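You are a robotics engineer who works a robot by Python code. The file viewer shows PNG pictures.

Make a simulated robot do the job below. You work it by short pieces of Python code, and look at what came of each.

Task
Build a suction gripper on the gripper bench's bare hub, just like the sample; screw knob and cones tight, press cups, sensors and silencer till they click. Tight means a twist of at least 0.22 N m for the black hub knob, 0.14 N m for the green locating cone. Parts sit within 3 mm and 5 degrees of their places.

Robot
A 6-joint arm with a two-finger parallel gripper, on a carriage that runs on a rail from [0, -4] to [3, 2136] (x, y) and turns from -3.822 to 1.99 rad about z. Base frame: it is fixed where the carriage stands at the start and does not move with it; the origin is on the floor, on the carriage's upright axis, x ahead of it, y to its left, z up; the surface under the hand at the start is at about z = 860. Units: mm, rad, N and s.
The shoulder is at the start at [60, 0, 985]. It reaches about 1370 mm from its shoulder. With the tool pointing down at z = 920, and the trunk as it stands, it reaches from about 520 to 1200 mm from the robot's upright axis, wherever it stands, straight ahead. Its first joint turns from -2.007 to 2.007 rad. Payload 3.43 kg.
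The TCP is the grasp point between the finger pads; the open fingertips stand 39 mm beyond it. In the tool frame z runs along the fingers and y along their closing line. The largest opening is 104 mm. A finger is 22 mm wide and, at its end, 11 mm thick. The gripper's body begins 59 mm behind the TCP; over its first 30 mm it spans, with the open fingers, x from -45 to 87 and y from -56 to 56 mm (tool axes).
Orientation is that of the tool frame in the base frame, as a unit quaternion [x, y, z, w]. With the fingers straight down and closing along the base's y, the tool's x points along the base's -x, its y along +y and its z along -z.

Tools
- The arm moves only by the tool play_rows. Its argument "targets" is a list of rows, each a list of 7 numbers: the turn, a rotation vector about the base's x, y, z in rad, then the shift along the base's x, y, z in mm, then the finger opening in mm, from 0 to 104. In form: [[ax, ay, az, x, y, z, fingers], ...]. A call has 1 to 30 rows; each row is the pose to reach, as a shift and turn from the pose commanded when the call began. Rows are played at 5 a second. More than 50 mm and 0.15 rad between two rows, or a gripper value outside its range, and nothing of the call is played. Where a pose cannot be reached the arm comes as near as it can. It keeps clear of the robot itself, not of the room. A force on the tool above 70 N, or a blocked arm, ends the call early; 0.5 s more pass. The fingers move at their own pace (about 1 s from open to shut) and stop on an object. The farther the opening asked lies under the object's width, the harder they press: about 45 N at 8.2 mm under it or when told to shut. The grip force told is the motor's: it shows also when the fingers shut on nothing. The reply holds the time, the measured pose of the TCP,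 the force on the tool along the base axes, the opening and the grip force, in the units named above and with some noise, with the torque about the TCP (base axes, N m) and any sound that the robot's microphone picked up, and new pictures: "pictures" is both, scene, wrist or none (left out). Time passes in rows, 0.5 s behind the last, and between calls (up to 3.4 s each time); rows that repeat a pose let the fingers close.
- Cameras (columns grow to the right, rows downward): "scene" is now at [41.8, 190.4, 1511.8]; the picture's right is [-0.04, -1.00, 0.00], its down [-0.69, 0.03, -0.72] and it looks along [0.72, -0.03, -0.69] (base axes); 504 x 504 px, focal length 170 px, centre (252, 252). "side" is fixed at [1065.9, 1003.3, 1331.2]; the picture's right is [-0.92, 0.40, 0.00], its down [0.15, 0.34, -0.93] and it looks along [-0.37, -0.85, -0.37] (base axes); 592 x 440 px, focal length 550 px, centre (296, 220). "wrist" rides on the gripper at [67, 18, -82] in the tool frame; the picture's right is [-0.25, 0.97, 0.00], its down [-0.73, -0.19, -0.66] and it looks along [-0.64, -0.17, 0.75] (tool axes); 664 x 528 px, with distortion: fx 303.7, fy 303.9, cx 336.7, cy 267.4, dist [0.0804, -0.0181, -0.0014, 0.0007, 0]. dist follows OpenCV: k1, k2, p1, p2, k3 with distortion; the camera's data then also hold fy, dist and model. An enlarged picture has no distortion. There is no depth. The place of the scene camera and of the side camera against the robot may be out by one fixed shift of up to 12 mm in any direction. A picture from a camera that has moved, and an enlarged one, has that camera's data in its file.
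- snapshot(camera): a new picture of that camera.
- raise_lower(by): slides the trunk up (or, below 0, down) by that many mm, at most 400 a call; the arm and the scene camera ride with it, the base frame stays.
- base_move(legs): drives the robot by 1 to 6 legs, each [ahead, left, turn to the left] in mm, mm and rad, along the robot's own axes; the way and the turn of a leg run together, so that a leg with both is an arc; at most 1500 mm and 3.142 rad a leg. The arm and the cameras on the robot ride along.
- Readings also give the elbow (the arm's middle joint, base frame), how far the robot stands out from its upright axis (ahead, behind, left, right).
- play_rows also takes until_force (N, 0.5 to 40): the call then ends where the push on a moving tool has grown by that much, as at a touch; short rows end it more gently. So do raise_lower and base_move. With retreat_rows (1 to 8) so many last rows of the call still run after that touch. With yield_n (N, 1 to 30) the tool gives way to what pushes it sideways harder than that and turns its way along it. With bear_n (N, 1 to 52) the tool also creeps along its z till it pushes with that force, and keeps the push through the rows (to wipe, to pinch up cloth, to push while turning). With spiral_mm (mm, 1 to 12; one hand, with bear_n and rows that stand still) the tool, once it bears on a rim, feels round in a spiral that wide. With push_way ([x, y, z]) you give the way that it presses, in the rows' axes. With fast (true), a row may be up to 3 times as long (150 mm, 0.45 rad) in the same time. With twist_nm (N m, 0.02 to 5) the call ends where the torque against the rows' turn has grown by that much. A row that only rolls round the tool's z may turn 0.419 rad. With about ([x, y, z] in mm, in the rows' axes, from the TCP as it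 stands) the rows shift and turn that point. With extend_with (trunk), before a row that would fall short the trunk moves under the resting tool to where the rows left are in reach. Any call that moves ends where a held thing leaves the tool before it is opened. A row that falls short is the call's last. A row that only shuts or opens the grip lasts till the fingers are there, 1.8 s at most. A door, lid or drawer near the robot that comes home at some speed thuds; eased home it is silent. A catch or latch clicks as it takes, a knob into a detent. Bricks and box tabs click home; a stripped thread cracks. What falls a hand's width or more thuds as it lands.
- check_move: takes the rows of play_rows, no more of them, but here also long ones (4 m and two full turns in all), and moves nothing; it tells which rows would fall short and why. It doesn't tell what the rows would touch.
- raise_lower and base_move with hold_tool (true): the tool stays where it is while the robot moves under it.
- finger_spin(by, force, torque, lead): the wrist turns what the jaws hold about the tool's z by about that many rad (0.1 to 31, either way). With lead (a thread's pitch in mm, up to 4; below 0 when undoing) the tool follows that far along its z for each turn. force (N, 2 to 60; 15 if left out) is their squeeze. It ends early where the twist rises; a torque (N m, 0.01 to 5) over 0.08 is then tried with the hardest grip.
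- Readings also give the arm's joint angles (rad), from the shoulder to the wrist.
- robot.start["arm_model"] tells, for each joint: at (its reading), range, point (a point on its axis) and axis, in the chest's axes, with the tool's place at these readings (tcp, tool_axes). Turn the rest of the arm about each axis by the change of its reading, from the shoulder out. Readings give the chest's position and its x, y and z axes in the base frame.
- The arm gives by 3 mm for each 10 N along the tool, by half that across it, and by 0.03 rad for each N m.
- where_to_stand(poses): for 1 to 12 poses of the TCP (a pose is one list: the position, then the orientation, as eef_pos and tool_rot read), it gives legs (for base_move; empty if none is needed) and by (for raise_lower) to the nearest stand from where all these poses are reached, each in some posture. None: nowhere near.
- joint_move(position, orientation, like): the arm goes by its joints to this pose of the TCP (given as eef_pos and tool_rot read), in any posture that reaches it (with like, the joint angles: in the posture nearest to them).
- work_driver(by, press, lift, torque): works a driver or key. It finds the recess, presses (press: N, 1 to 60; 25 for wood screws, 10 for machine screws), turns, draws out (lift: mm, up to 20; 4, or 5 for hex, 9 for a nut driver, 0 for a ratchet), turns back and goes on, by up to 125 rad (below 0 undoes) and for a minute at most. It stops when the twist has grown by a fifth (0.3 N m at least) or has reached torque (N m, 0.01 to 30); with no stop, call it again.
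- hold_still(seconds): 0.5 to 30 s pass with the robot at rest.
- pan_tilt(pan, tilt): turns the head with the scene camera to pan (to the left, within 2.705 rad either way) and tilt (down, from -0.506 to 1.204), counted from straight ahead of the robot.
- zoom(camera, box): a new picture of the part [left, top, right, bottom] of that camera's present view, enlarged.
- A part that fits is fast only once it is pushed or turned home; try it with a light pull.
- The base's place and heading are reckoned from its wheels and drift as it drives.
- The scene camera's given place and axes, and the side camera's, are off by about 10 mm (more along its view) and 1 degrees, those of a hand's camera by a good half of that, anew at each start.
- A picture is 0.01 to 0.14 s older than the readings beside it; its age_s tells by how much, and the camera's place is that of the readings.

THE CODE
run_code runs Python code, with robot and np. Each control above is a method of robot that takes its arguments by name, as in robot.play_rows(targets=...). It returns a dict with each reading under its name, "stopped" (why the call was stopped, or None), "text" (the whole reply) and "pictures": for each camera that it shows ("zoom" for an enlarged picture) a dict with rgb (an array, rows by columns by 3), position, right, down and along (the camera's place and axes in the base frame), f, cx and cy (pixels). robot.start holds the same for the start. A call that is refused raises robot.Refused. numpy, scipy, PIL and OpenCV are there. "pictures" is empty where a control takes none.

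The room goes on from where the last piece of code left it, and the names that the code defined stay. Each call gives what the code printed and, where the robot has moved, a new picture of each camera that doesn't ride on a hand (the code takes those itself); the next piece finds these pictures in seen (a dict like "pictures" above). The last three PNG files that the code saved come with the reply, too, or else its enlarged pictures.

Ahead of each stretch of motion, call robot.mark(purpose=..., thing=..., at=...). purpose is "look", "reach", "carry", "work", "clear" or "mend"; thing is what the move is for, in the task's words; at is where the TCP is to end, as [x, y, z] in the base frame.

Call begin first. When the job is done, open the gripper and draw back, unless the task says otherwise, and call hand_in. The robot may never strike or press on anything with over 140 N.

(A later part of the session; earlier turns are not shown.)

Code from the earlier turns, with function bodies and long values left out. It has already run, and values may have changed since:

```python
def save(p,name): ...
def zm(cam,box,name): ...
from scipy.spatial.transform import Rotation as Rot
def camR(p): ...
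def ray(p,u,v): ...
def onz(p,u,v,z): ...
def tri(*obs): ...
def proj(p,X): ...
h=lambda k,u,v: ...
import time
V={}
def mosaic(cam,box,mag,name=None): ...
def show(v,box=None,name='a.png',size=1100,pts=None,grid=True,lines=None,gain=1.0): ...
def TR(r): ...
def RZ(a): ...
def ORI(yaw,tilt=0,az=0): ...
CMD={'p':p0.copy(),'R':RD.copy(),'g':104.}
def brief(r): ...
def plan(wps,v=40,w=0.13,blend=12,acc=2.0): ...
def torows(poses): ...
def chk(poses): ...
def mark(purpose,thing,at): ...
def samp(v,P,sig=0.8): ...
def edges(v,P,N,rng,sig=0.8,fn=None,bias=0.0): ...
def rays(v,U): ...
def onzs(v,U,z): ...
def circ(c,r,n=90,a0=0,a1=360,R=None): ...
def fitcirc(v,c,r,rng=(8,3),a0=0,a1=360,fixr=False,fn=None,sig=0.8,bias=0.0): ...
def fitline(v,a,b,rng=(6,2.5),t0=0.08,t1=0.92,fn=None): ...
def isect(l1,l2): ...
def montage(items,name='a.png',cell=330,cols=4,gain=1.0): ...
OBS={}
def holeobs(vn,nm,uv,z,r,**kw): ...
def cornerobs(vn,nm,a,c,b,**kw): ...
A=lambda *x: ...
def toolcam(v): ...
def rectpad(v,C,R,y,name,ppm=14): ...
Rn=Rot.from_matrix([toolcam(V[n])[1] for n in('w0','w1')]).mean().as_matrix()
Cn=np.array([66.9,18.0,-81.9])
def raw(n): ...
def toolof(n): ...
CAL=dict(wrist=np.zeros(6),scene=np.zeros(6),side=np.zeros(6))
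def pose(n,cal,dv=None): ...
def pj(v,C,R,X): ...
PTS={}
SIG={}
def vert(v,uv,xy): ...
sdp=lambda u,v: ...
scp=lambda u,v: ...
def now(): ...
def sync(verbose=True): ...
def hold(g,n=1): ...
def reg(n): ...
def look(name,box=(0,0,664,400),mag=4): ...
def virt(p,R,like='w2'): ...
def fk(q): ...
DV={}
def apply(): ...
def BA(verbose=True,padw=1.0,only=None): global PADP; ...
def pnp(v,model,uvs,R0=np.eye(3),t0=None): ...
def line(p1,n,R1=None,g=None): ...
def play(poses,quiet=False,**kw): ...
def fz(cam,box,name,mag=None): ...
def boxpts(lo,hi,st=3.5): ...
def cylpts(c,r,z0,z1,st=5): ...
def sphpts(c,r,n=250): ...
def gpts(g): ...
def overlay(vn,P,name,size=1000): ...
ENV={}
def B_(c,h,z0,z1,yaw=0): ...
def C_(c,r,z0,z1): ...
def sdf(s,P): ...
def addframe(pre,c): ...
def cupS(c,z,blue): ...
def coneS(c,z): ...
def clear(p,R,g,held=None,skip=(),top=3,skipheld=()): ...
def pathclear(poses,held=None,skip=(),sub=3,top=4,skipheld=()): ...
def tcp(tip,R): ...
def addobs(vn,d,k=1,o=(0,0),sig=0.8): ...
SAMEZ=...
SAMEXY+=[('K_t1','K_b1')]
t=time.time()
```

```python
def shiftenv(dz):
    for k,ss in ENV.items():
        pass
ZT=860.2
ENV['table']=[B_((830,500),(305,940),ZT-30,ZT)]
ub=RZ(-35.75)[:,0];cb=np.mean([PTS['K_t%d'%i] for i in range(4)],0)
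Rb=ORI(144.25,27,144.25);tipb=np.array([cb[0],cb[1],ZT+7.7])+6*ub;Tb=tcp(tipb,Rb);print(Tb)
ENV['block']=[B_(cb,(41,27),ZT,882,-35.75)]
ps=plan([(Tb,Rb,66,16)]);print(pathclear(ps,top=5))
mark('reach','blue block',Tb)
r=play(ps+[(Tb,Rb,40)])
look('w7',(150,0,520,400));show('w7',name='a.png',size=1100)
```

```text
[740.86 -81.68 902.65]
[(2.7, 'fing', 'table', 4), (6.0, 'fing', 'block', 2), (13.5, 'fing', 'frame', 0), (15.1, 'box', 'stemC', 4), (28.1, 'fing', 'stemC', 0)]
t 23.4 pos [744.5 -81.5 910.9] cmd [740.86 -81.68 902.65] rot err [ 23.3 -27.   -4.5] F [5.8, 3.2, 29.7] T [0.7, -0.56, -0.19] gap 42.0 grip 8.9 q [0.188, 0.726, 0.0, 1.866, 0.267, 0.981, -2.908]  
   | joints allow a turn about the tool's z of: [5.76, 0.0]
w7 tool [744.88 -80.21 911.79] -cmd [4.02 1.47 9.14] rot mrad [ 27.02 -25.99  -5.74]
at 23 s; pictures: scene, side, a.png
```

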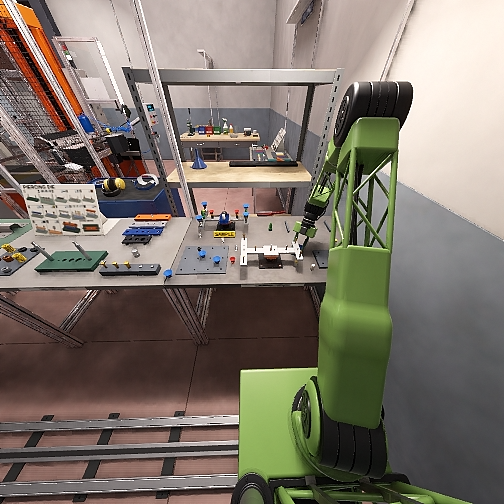

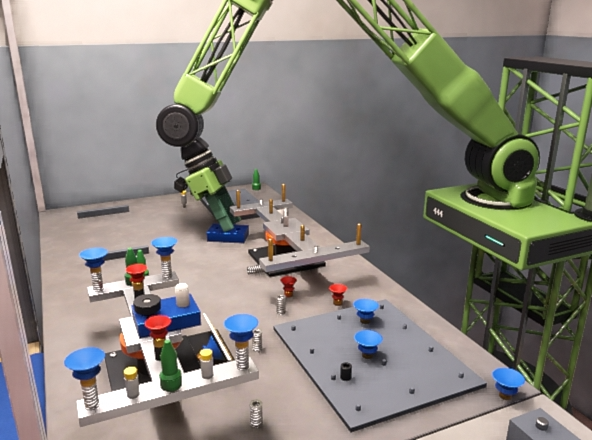

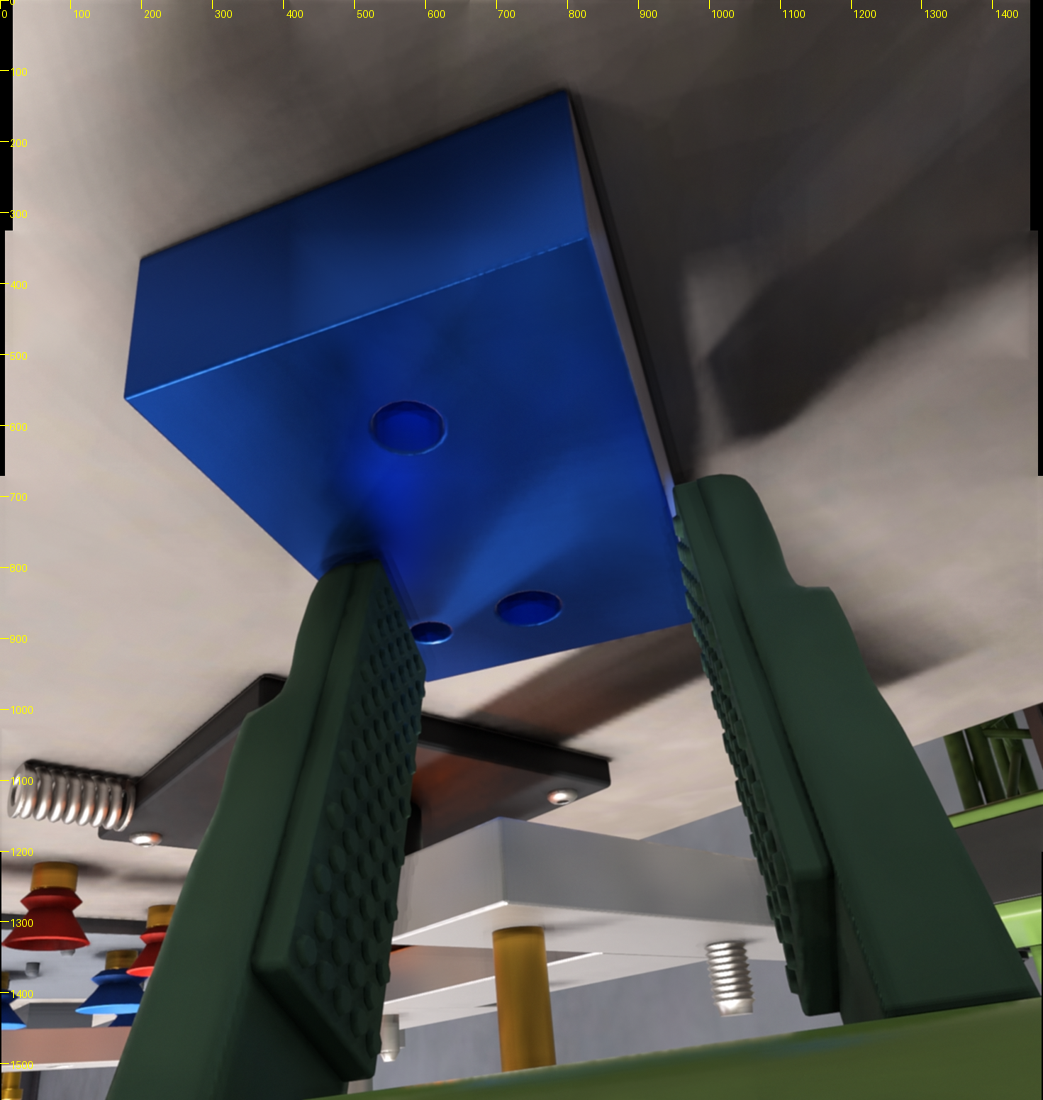

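```python
mark('mend','blue block',Tb-32*Rb[:,2])
up=Tb-32*Rb[:,2]
ps=[(Tb+np.array([1,0,9.]),Rb,42),(Tb+np.array([4,-2,18.]),Rb,42),(Tb+np.array([9,-6,25.]),Rb,44),(up,Rb,70)]
r=play(ps)
look('w8',(150,0,520,400));show('w8',name='a.png',size=1100)
```

```text
t 24.8 pos [752.6 -90.3 931.2] cmd [752.65 -90.16 931.16] rot err [4.3 2.6 2.1] F [0.6, -0.5, 0.0] T [0.0, 0.03, -0.02] gap 69.6 grip 0.1 q [0.188, 0.717, 0.0, 1.824, 0.227, 1.047, -2.869]  
   | joints allow a turn about the tool's z of: [5.76, 0.0]
w8 tool [755.07 -90.56 930.85] -cmd [ 2.42 -0.4  -0.32] rot mrad [ 6.72 -0.44  4.44]
at 25 s; pictures: scene, side, a.png
```

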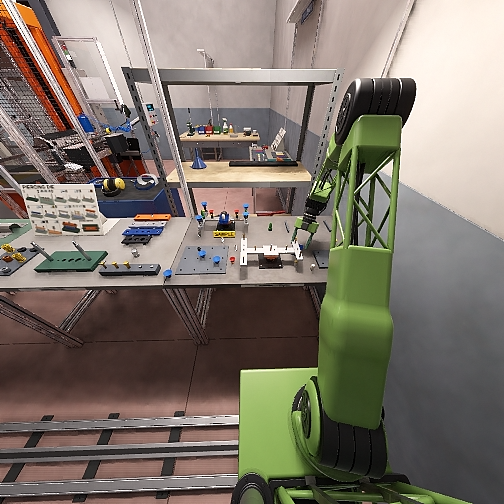

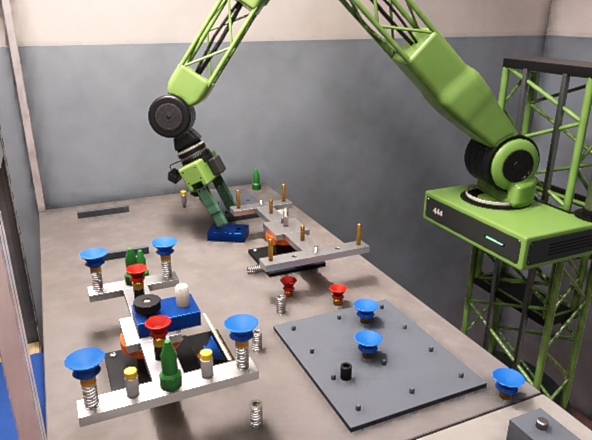

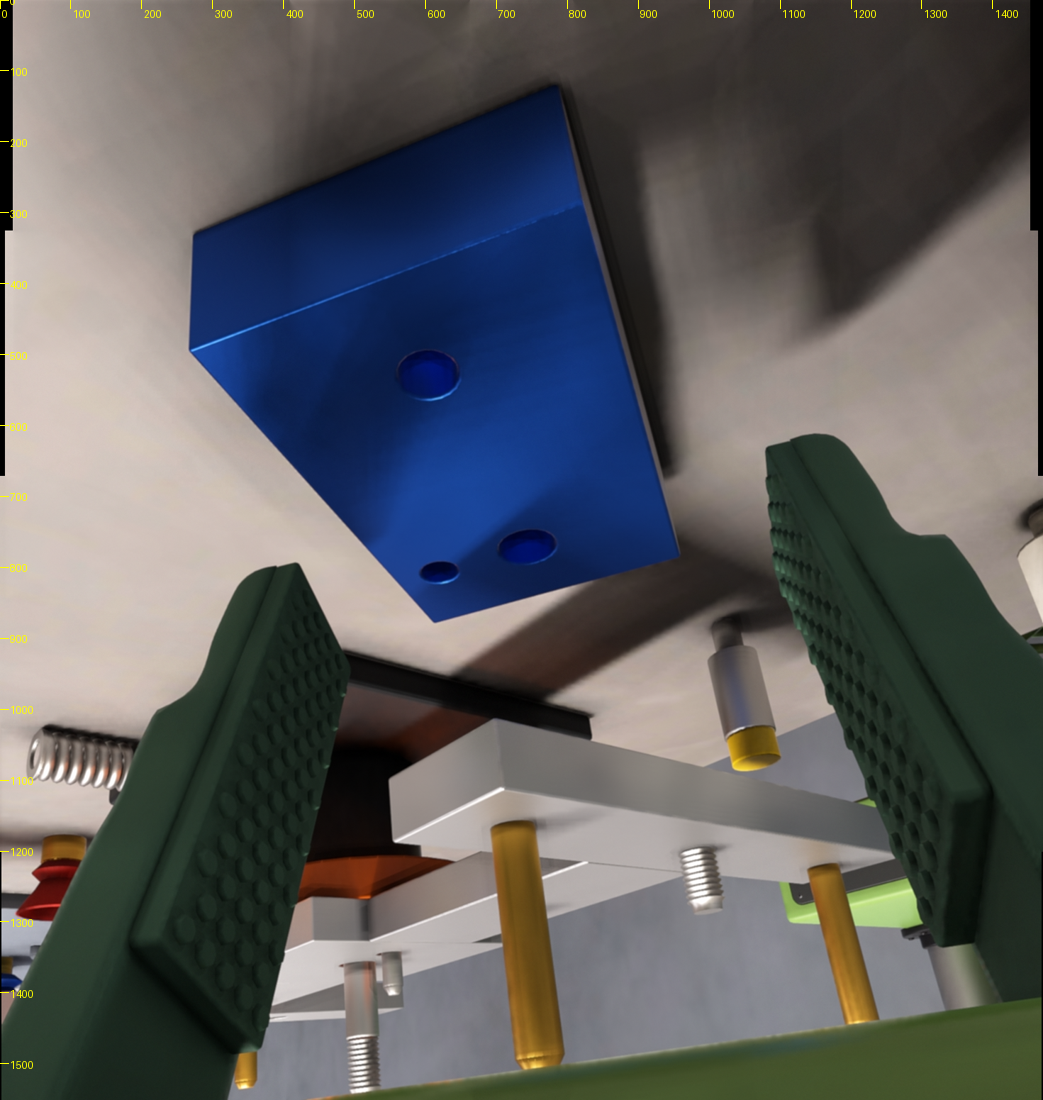

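```python
v=V['w8'];k=1100/v['rgb'].shape[0];items=[]
A8=lambda *x:np.array(x,float)/k
ks=['t0','t1','t2','t3','b1','sil','big','small']
for nm,a,c,b in [('t1',(425,610),(190,351),(500,235)),('t3',(590,240),(679,557),(445,620)),('t2',(670,560),(435,623),(200,362)),('b1',(190,345),(194,234),(550,88))]:
    x=cornerobs('w8','K8_'+nm,A8(*a),A8(*c),A8(*b),rng=(4,2));print(nm,onzs(v,x,882 if nm[0]=='t' else 860.3)[0])
for nm,uv,r in [('sil',(428,375),4.5),('big',(527,546),5.6),('small',(439,572),3.7)]: holeobs('w8','K8_'+nm,A8(*uv),882,r,rng=(5,2.5))
montage(items,'a.png',cols=4,cell=260)
st_=['M_x1','M_x2','M_stR','dowel_top','M_C','M_B','sensor_near']
show('w8',[280,1000,1300,1569],'b.png',size=1400,pts=proj(v,np.array([PTS[n] for n in st_])))
```

```text
t1 [794.56 -73.96 882.  ]
t3 [697.77 -78.2  882.  ]
t2 [725.19 -32.41 882.  ]
b1 [794.82 -74.05 860.3 ]
w8 K8_sil [766.84 -88.3  882.  ] 4.39 0.41
w8 K8_big [726.71 -64.36 882.  ] 5.45 0.34
w8 K8_small [735.94 -48.9  882.  ] 3.63 0.38
at 25 s; pictures: t.png, a.png, b.png
```

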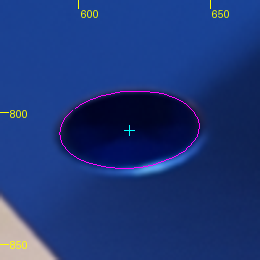

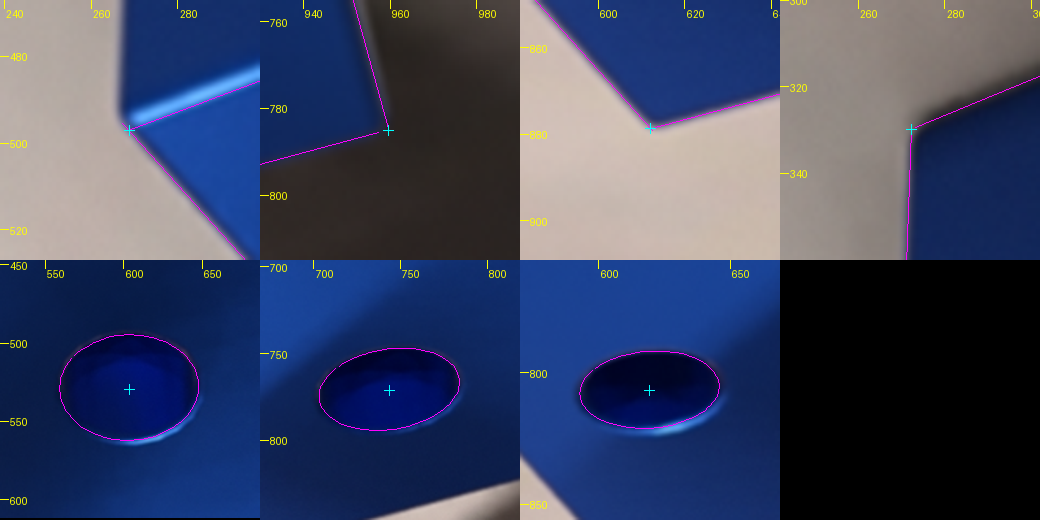

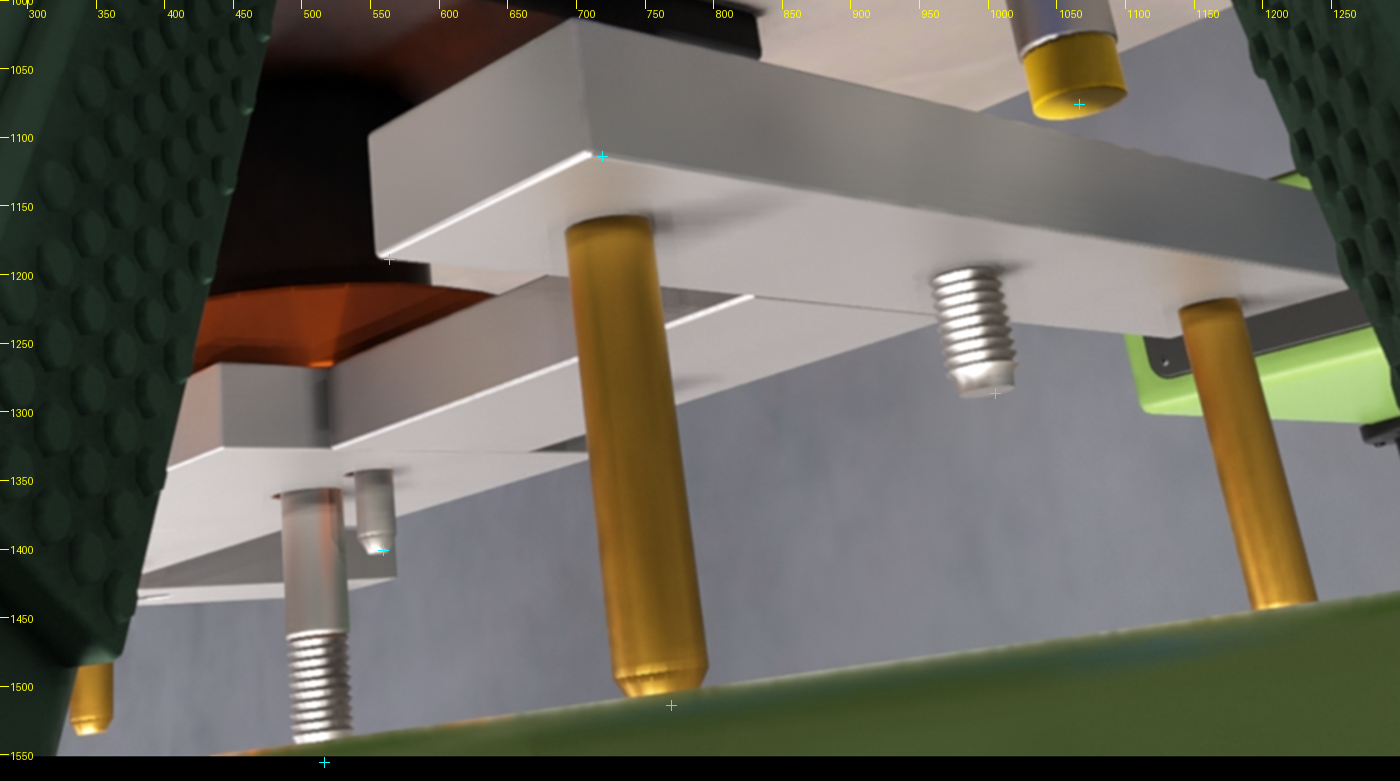

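```python
cb=np.array([746.2,-76.1,882])-0.5*np.array([0.58,0.81,0]);ub=RZ(-30.9)[:,0]
ENV['block']=[B_(cb,(41,27),ZT,882,-30.9)]
for tilt in(15,20,27):
    R=ORI(149.1,tilt,149.1);tip=np.array([cb[0],cb[1],ZT+3+11*np.sin(np.radians(tilt))])+2*ub;T=tcp(tip,R)
    ps=plan([(T-30*R[:,2],R,72,20),(T,R,70,14)]);print(tilt,pathclear(ps,top=5));chk(ps)
```

```text
15 [(3.0, 'fing', 'table', 5), (8.0, 'fing', 'block', 5), (10.3, 'box', 'stemC', 5), (15.6, 'fing', 'frame', 0), (25.8, 'fing', 'tray2', 5)]
6 rows; every row is in reach
20 [(3.0, 'fing', 'table', 4), (8.0, 'fing', 'block', 4), (16.2, 'fing', 'frame', 0), (20.2, 'box', 'stemC', 4), (24.7, 'fing', 'tray2', 4)]
5 rows; every row is in reach
27 [(3.0, 'fing', 'table', 4), (8.0, 'fing', 'block', 4), (16.4, 'fing', 'frame', 0), (23.4, 'fing', 'tray2', 4), (31.0, 'fing', 'stemC', 0)]
5 rows; every row is in reach
at 25 s; pictures: scene, side
```

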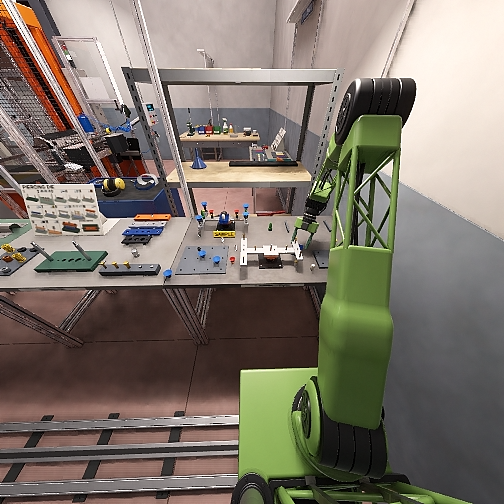

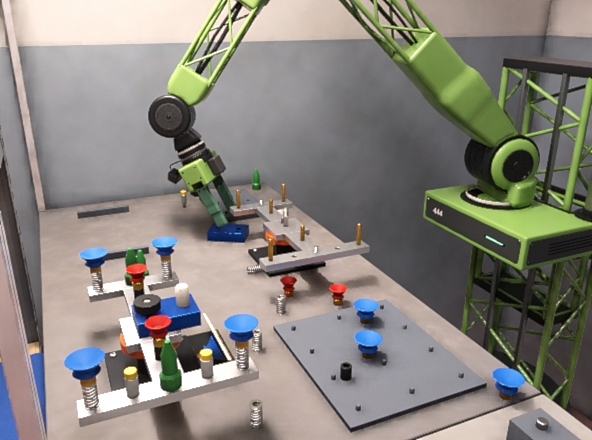

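```python
Rb=ORI(149.1,20,149.1);tipb=np.array([cb[0],cb[1],ZT+3+11*np.sin(np.radians(20))])+2*ub;Tb=tcp(tipb,Rb)
mark('mend','blue block',Tb)
r=play(plan([(Tb-30*Rb[:,2],Rb,72,20),(Tb,Rb,70,14)]))
if not r['stopped'] and np.linalg.norm(r['contact_force'])<5:
    r=play(hold(60)+hold(50)+hold(42))
look('w9',(150,0,520,400));show('w9',name='a.png',size=1100)
```

```text
t 26.2 pos [759.5 -83.8 900.5] cmd [759.07 -84.38 903.61] rot err [2.4 2.7 0.5] F [0.9, 0.7, 0.3] T [0.04, 0.01, 0.0] gap 69.6 grip 0.1 q [0.159, 0.726, 0.0, 1.864, 0.168, 0.888, -2.89]  
   | joints allow a turn about the tool's z of: [5.76, 0.0]
t 27.4 pos [759.4 -83.8 900.6] cmd [759.07 -84.38 903.61] rot err [ 2.1  2.8 -1.4] F [-0.7, -0.2, -1.1] T [0.04, -0.09, 0.01] gap 54.1 grip 43.9 q [0.159, 0.726, 0.0, 1.864, 0.166, 0.888, -2.887]  
   | mean force: [0.14, 0.0, -0.03]
   | joints allow a turn about the tool's z of: [5.76, 0.0]
w9 tool [760.15 -83.31 901.29] -cmd [ 1.07  1.07 -2.32] rot mrad [2.01 3.52 0.47]
at 27 s; pictures: scene, side, a.png
```

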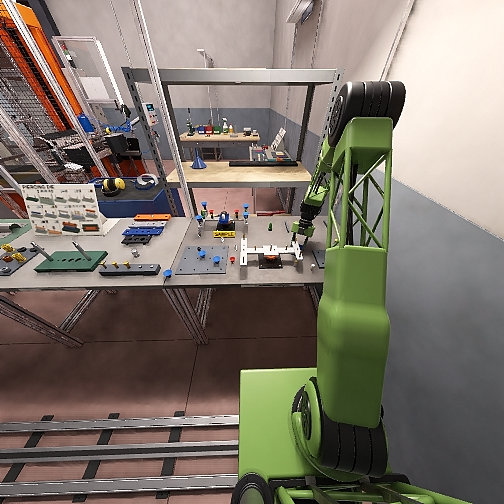

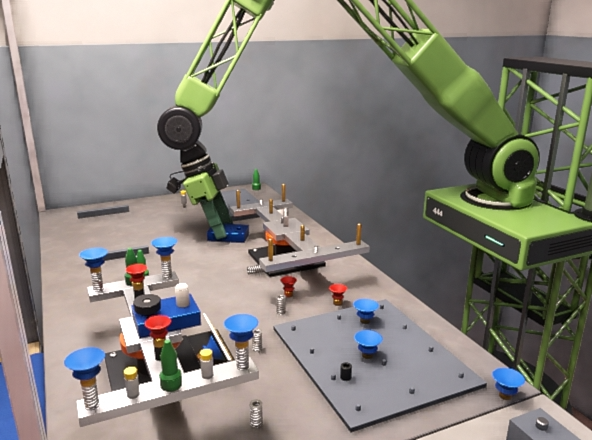

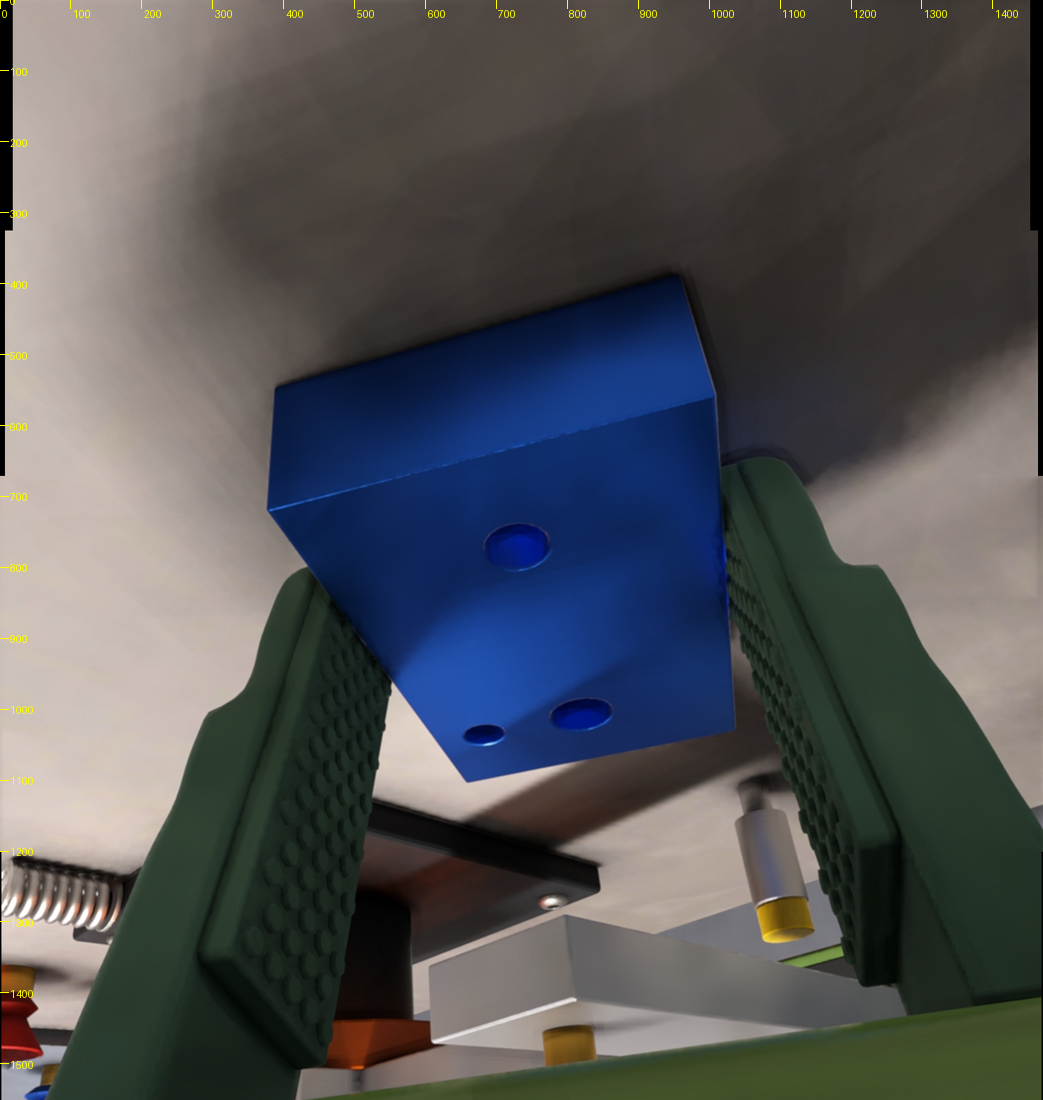

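```python
def blockfit(vn,guess,name='a.png'):
    global items
    v=V[vn];items=[]
    Rg,tg=guess
    P={k:KM[k]@Rg.T+tg for k in KM};U={k:proj(v,P[k])[0] for k in P};mid=lambda a,b,t:U[a]+(U[b]-U[a])*t
    ob={}
    ob['t3']=cornerobs(vn,'_t3',mid('t3','t0',.35),U['t3'],mid('t3','t2',.9),rng=(9,4,2))
    ob['t2']=cornerobs(vn,'_t2',mid('t2','t3',.9),U['t2'],mid('t2','t1',.35),rng=(9,4,2))
    ob['b1']=cornerobs(vn,'_b1',mid('b1','t1',.9),U['b1'],mid('b1','b0',.9),rng=(9,4,2))
    ob['t1']=cornerobs(vn,'_t1',mid('t1','t2',.3),U['t1'],mid('t1','b1',.9),rng=(9,4,2))
    for nm,r in [('sil',4.45),('big',5.45),('small',3.6)]: ob[nm]=holeobs(vn,'_'+nm,U[nm],P[nm][2],r,rng=(9,4,2.5))['uv']
    for k in list(OBS):
        if k[1][0]=='_':OBS.pop(k)
    ks=list(ob);x,e=pnp(v,np.array([KM[k] for k in ks]),np.array([ob[k] for k in ks]),Rg,tg)
    montage(items,name,cols=4,cell=260);R=Rot.from_rotvec(x[3:]).as_matrix()@Rg
    print('block big hole',x[:3],'rpy',Rot.from_matrix(R).as_euler('xyz',degrees=True),'err',e);return R,x[:3]
KM={k:(PTS['K_'+k]-PTS['K_big'])@RZ(144.25) for k in('t0','t1','t2','t3','b1','sil','big','small')};KM['b0']=KM['t0']+[0,0,-21.6];print(KM)
v=V['w9'];g0=onzs(v,A8(581,714),882)[0]
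Rk,tk=blockfit('w9',(RZ(149.1),g0))
p9,R9=toolof('w9');Kt=(tk-p9)@R9;KR=R9.T@Rk;print(Kt)
HB=boxpts((-64.5,-27,-21.7),(17,27,0))@KR.T+Kt
Rp=ORI(0,20,0)
stud=PTS['hubstud_top'];Tp=np.array([stud[0],stud[1],933.7+21.7])-Rp@Kt;print(Tp)
ENV.pop('block')
ps=plan([(Tb+np.array([0,0,8])+8*ub,Rb,42,12),(Tb+40*ub+[0,0,50],Rb,42,28),(Tb+30*ub+[0,0,125],ORI(125,20,125),42,32),((715,10,1045),ORI(55,20,55),42),(Tp+[0,0,65],Rp,42),(Tp+[0,0,48],Rp,42,10)])
print(pathclear(ps,HB,top=6));chk(ps)
```

```text
{'t0': array([-63.78,  27.02,  -0.06]), 't1': array([-63.69, -26.7 ,  -0.06]), 't2': array([ 18.04, -26.79,  -0.04]), 't3': array([17.78, 26.48, -0.02]), 'b1': array([-63.7 , -26.7 , -21.63]), 'sil': array([-47.  ,  -0.06,  -0.03]), 'big': array([0., 0., 0.]), 'small': array([ -0.06, -18.01,  -0.01]), 'b0': array([-63.78,  27.02, -21.66])}
w9 _sil [766.23 -87.04 881.97] 4.34 0.58
w9 _big [726.4  -63.15 882.  ] 5.38 0.37
w9 _small [735.59 -47.88 881.99] 3.56 0.36
block big hole [725.49 -62.59 881.41] rpy [  0.12   0.14 149.08] err 2.927976090102902
[-31.02  -0.    32.61]
[635.44  81.08 975.44]
[(-2.3, 'held', 'frame', 3), (2.1, 'held', 'table', 0), (3.6, 'fing', 'table', 0), (8.7, 'held', 'stud', 25), (10.1, 'held', 'stemC', 6), (20.1, 'fing', 'stemC', 10)]
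26 rows; every row is in reach
at 27 s; pictures: scene, side, t.png, a.png
```

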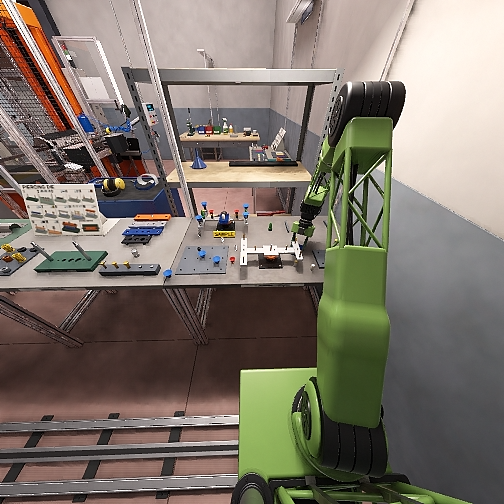

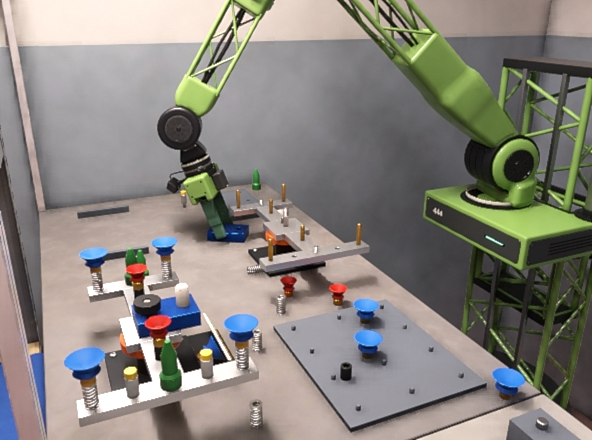

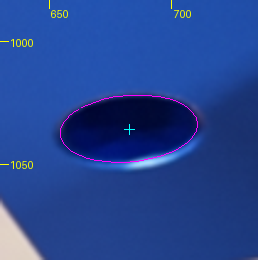

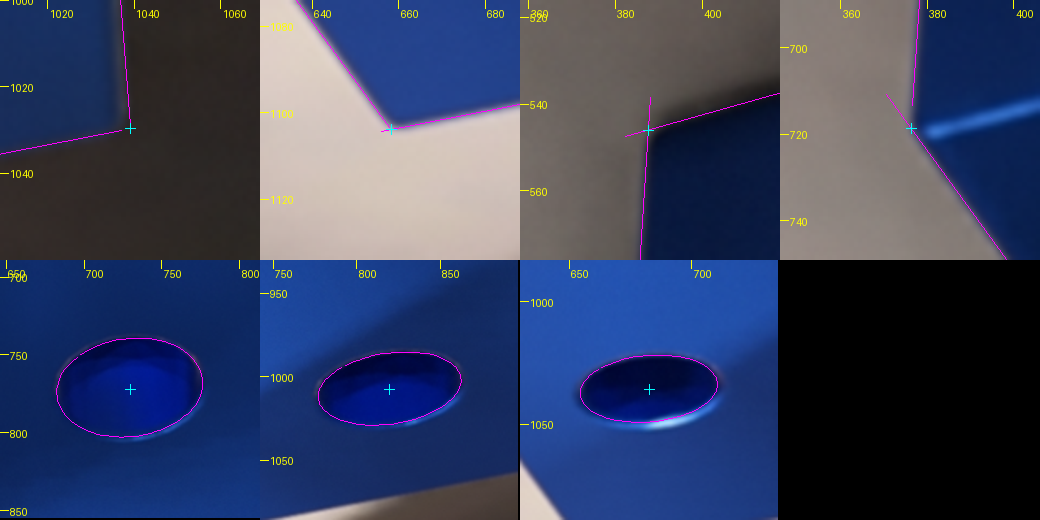

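```python
ps=plan([(Tb+np.array([0,0,8])+6*ub,Rb,42,12),(Tb+62*ub+[0,0,22],Rb,42,26),(Tb+62*ub+[0,0,125],ORI(128,20,128),42,34),((725,0,1045),ORI(62,20,62),42),(Tp+[0,0,66],Rp,42),(Tp+[0,0,47],Rp,42,10)],w=0.14)
pc=pathclear(ps,HB,top=6);print(pc,len(ps))
if min(d for d,pn,en,i in pc if en!='table')>6:
    mark('carry','blue block',Tp)
    r=play(ps)
    look('w10',(150,0,520,400));show('w10',name='b.png',size=1100)
    fz('side',[250,180,325,240],'sd5');show('sd5',name='c.png',size=1184)
```

```text
[(2.2, 'held', 'table', 0), (3.7, 'fing', 'table', 0), (7.7, 'held', 'stud', 25), (20.9, 'box', 'stemC', 0), (21.3, 'held', 'stemC', 8), (21.6, 'held', 'frame', 3)] 26
t 33.4 pos [ 636.5   81.8 1021.8] cmd [ 635.44   81.08 1022.44] rot err [5.9 1.3 1. ] F [0.5, -0.3, -2.7] T [-0.03, 0.09, -0.01] gap 54.1 grip 43.6 q [-0.157, 0.339, 0.0, 2.368, -0.499, 0.099, 0.646]  
   | joints allow a turn about the tool's z of: [2.443, -3.84]
w10 tool [ 636.12   80.55 1021.62] -cmd [ 0.68 -0.53 -0.82] rot mrad [3.47 0.42 3.97]
at 33 s; pictures: scene, side, b.png, c.png
```

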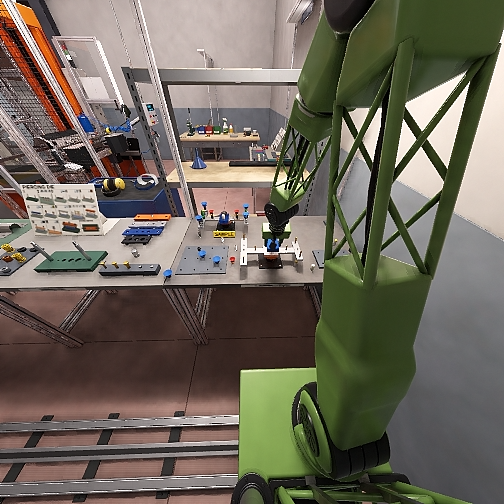

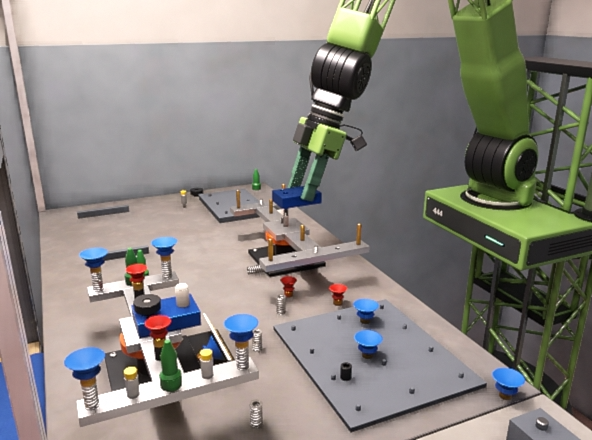

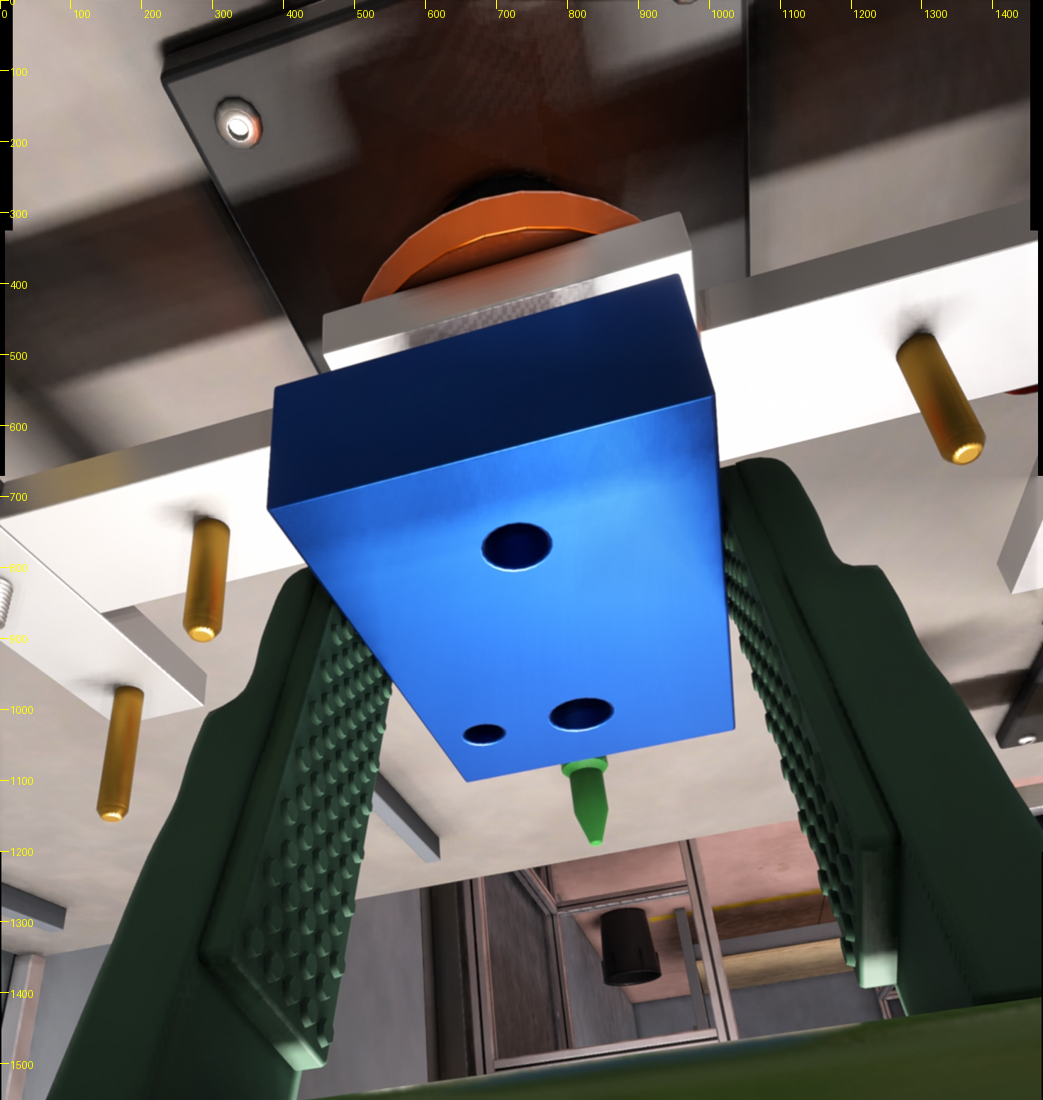

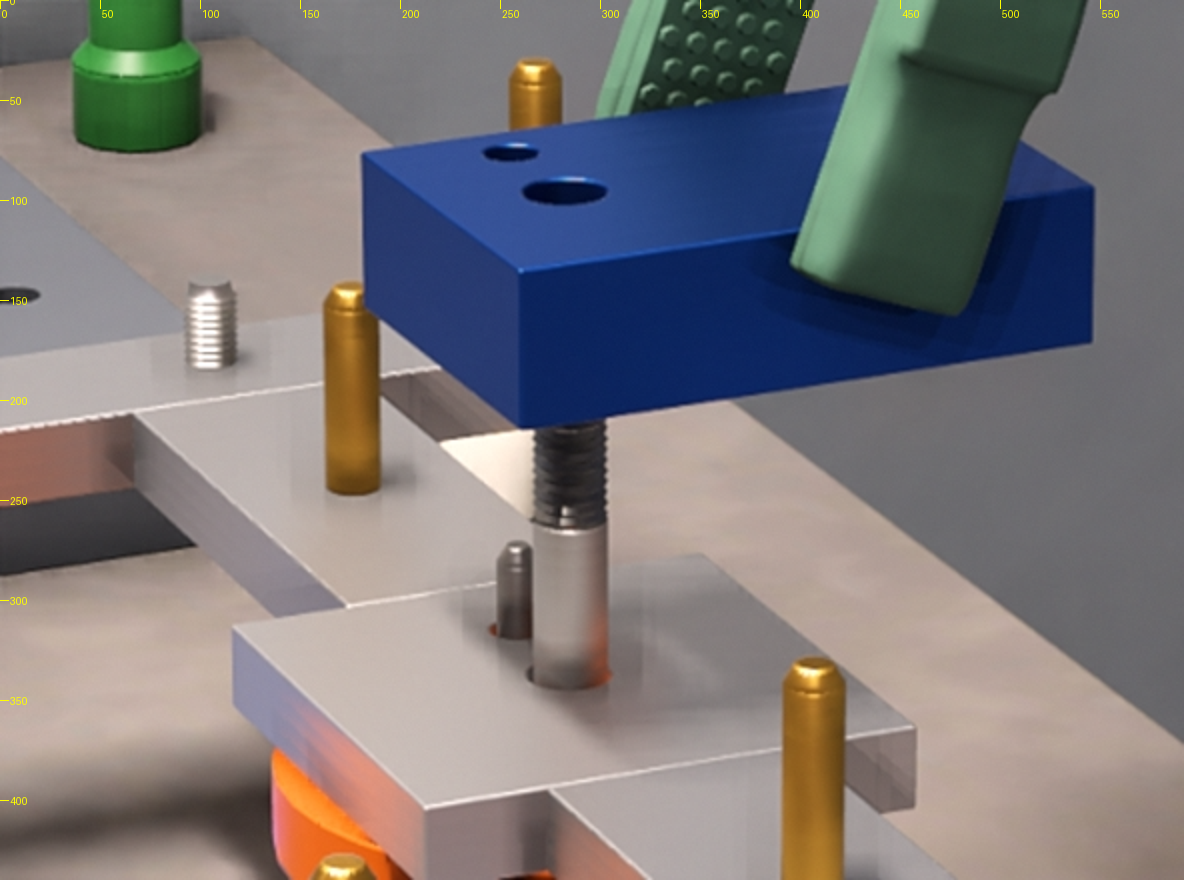

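```python
v=V['w10']
montage([(v,proj(v,PTS[n])[0],32,dict(pts=proj(v,PTS[n]))) for n in('M_RL','M_RR','M_C','M_x1','M_pl1','M_pl4','cone1')],'a.png')
p,R=toolof('w10');Rk,tk=blockfit('w10',(R@KR,p+R@Kt),'my/x.png')
print(tri((v,*proj(v,tk)[0]),(V['sd5'],565/2,191/2)),stud)
```

```text
w10 _sil [ 629.33   80.58 1001.86] 4.53 0.5
w10 _big [ 676.22   80.73 1001.57] 5.54 0.65
w10 _small [ 676.38   62.81 1001.46] 3.66 0.65
block big hole [ 676.38   80.8  1001.51] rpy [0.26 0.39 0.23] err 1.1682076692281953
(array([ 676.24,   80.84, 1001.52]), array([0.06, 0.06])) [675.74  81.08 972.02]
at 33 s; pictures: a.png, t.png, x.png
```

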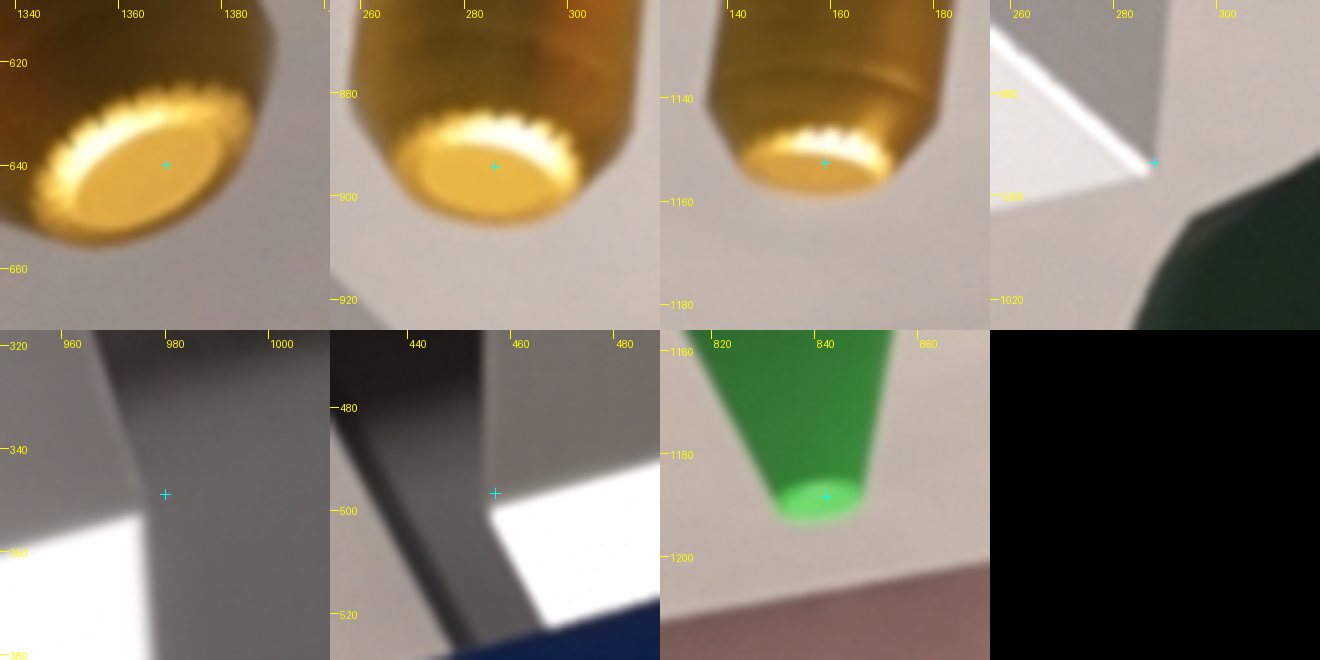

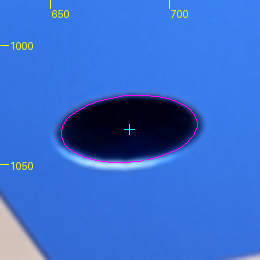

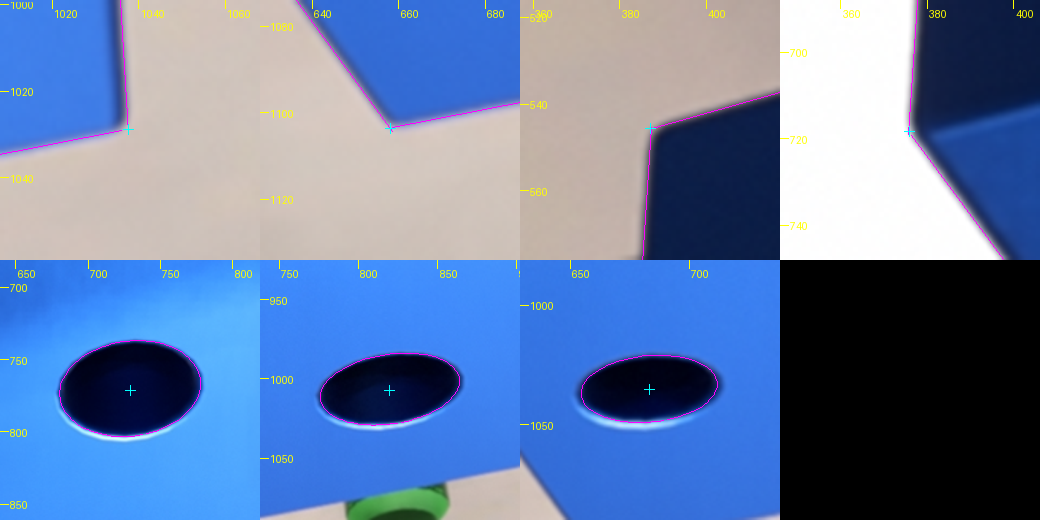

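```python
x,y=CMD['p'][:2]+np.array([-0.3,0.1])
ps=[(np.array([x,y,z]),CMD['R'],42) for z in list(np.arange(1019.5,980,-3))+[978,976,974,972,970]]
chk(ps)
r=play(ps,until_force=14);print(now()[0])
fz('side',[250,180,325,240],'sd5');show('sd5',name='c.png',size=1184)
```

```text
19 rows; every row is in reach
t 37.4 pos [636.1  82.2 975.9] cmd [635.14  81.18 975.9 ] rot err [3.6 3.3 2.7] F [-0.5, -0.2, -2.4] T [-0.03, 0.04, 0.01] gap 54.1 grip 43.7 q [-0.159, 0.41, 0.0, 2.405, -1.873, 0.052, 2.023] STOP stopped in row 17: the force on the tool changed by as much as was asked; the commanded pose now lies on the row's line, as far along as the tool got
   | joints allow a turn about the tool's z of: [1.047, -5.411]
   | stopped in row 17: the force on the tool changed by as much as was asked; the commanded pose now lies on the row's line, as far along as the tool got
[636.51  80.15 976.53]
at 37 s; pictures: scene, side, c.png
```

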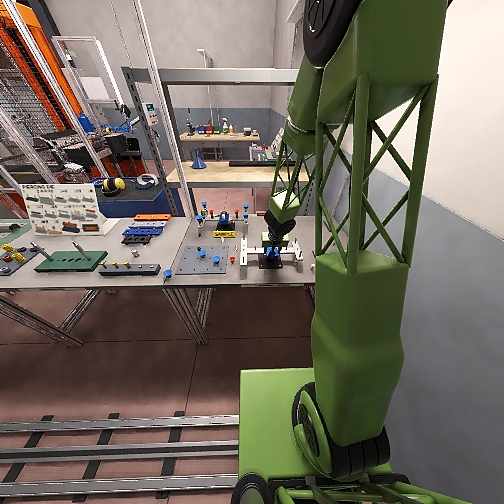

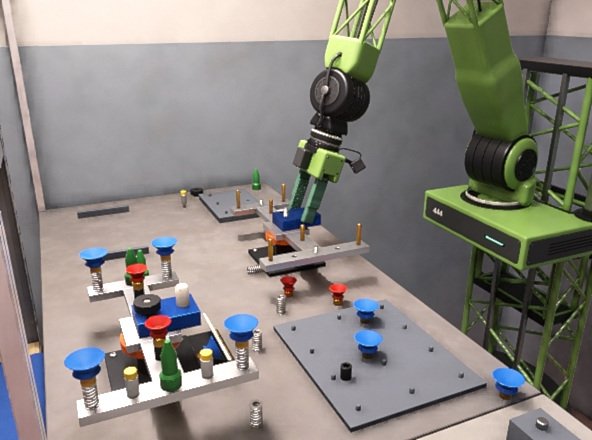

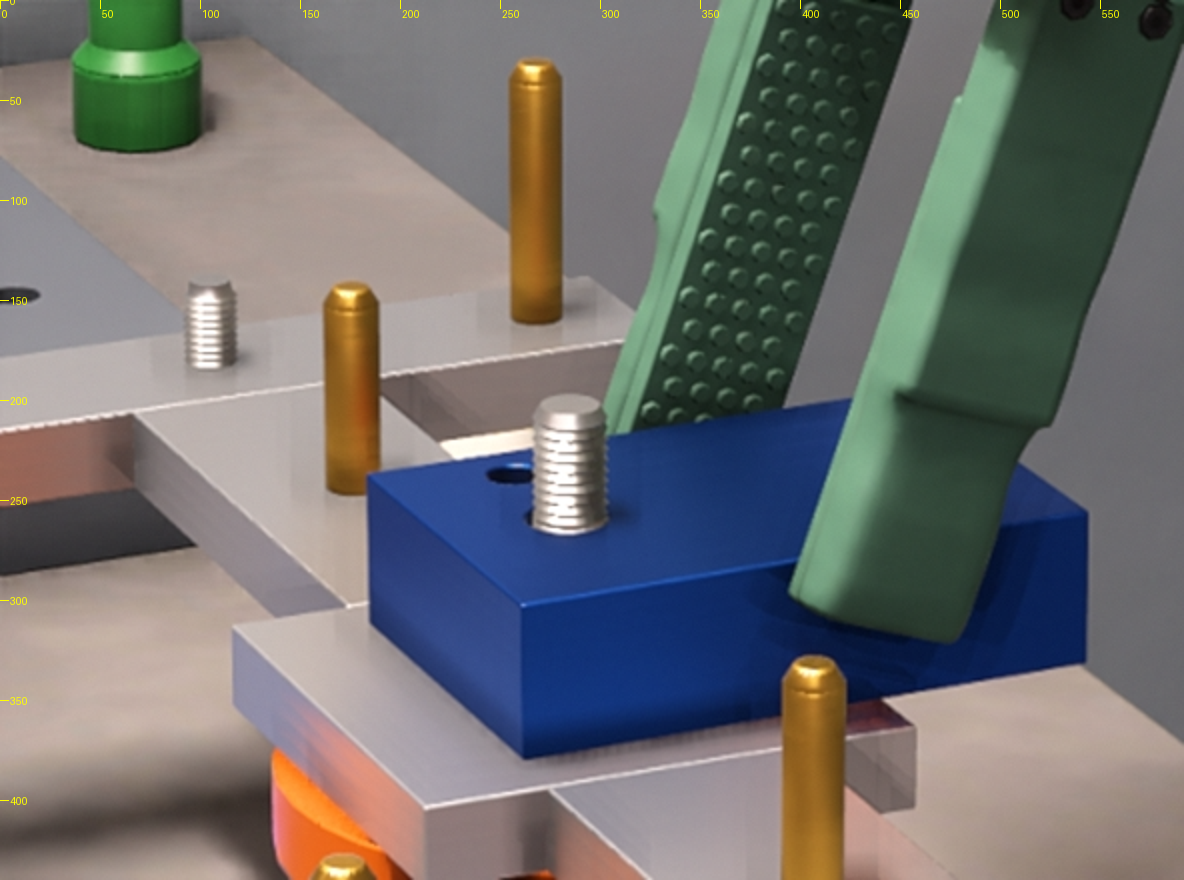

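```python
def toolray(v,u,w):
    d=CAL['wrist'];R=Rot.from_rotvec(d[3:]/1000).as_matrix()@Rn;r=R@np.array([(u-v['cx'])/v['f'],(w-v['cy'])/v['f'],1]);return Cn+d[:3],r/np.linalg.norm(r)
def ony(v,uv,y):
    o,d=toolray(v,*uv);return o+d*(y-o[1])/d[1]
for vn,g,L1,L2,R1 in [('w1',104,A(465,437),A(509,517),A(980,308)),('w6',68,A(537,434),A(577,515),A(891,347)),('w8',69.6,A8(298,563),A8(349,660),A8(766,448)),('w7',42,A8(381,558),A8(426,670),A8(674,487))]:
    print(vn,g,ony(V[vn],L1,-g/2-.5),ony(V[vn],L2,-g/2-.5),ony(V[vn],R1,g/2+.5))
p,R=now()
P=np.array([[11,27,39],[-11,27,39],[11,38,39],[-11,38,39],[11,27,33],[-11,27,33]])@R.T+p
show('sd5',[350,150,592,400],name='a.png',size=1000,pts=proj(V['sd5'],P))
```

```text
w1 104 [ 10.3  -52.5   38.94] [-10.86 -52.5   38.03] [10.17 52.5  39.13]
w6 68 [ 10.7 -34.5  31.5] [ -9.99 -34.5   31.46] [10.81 34.5  31.13]
w8 69.6 [ 10.6  -35.3   32.04] [ -9.26 -35.3   33.05] [10.61 35.3  31.81]
w7 42 [ 10.18 -21.5   28.03] [-10.26 -21.5   26.8 ] [12.38 21.5  23.6 ]
at 37 s; pictures: a.png
```

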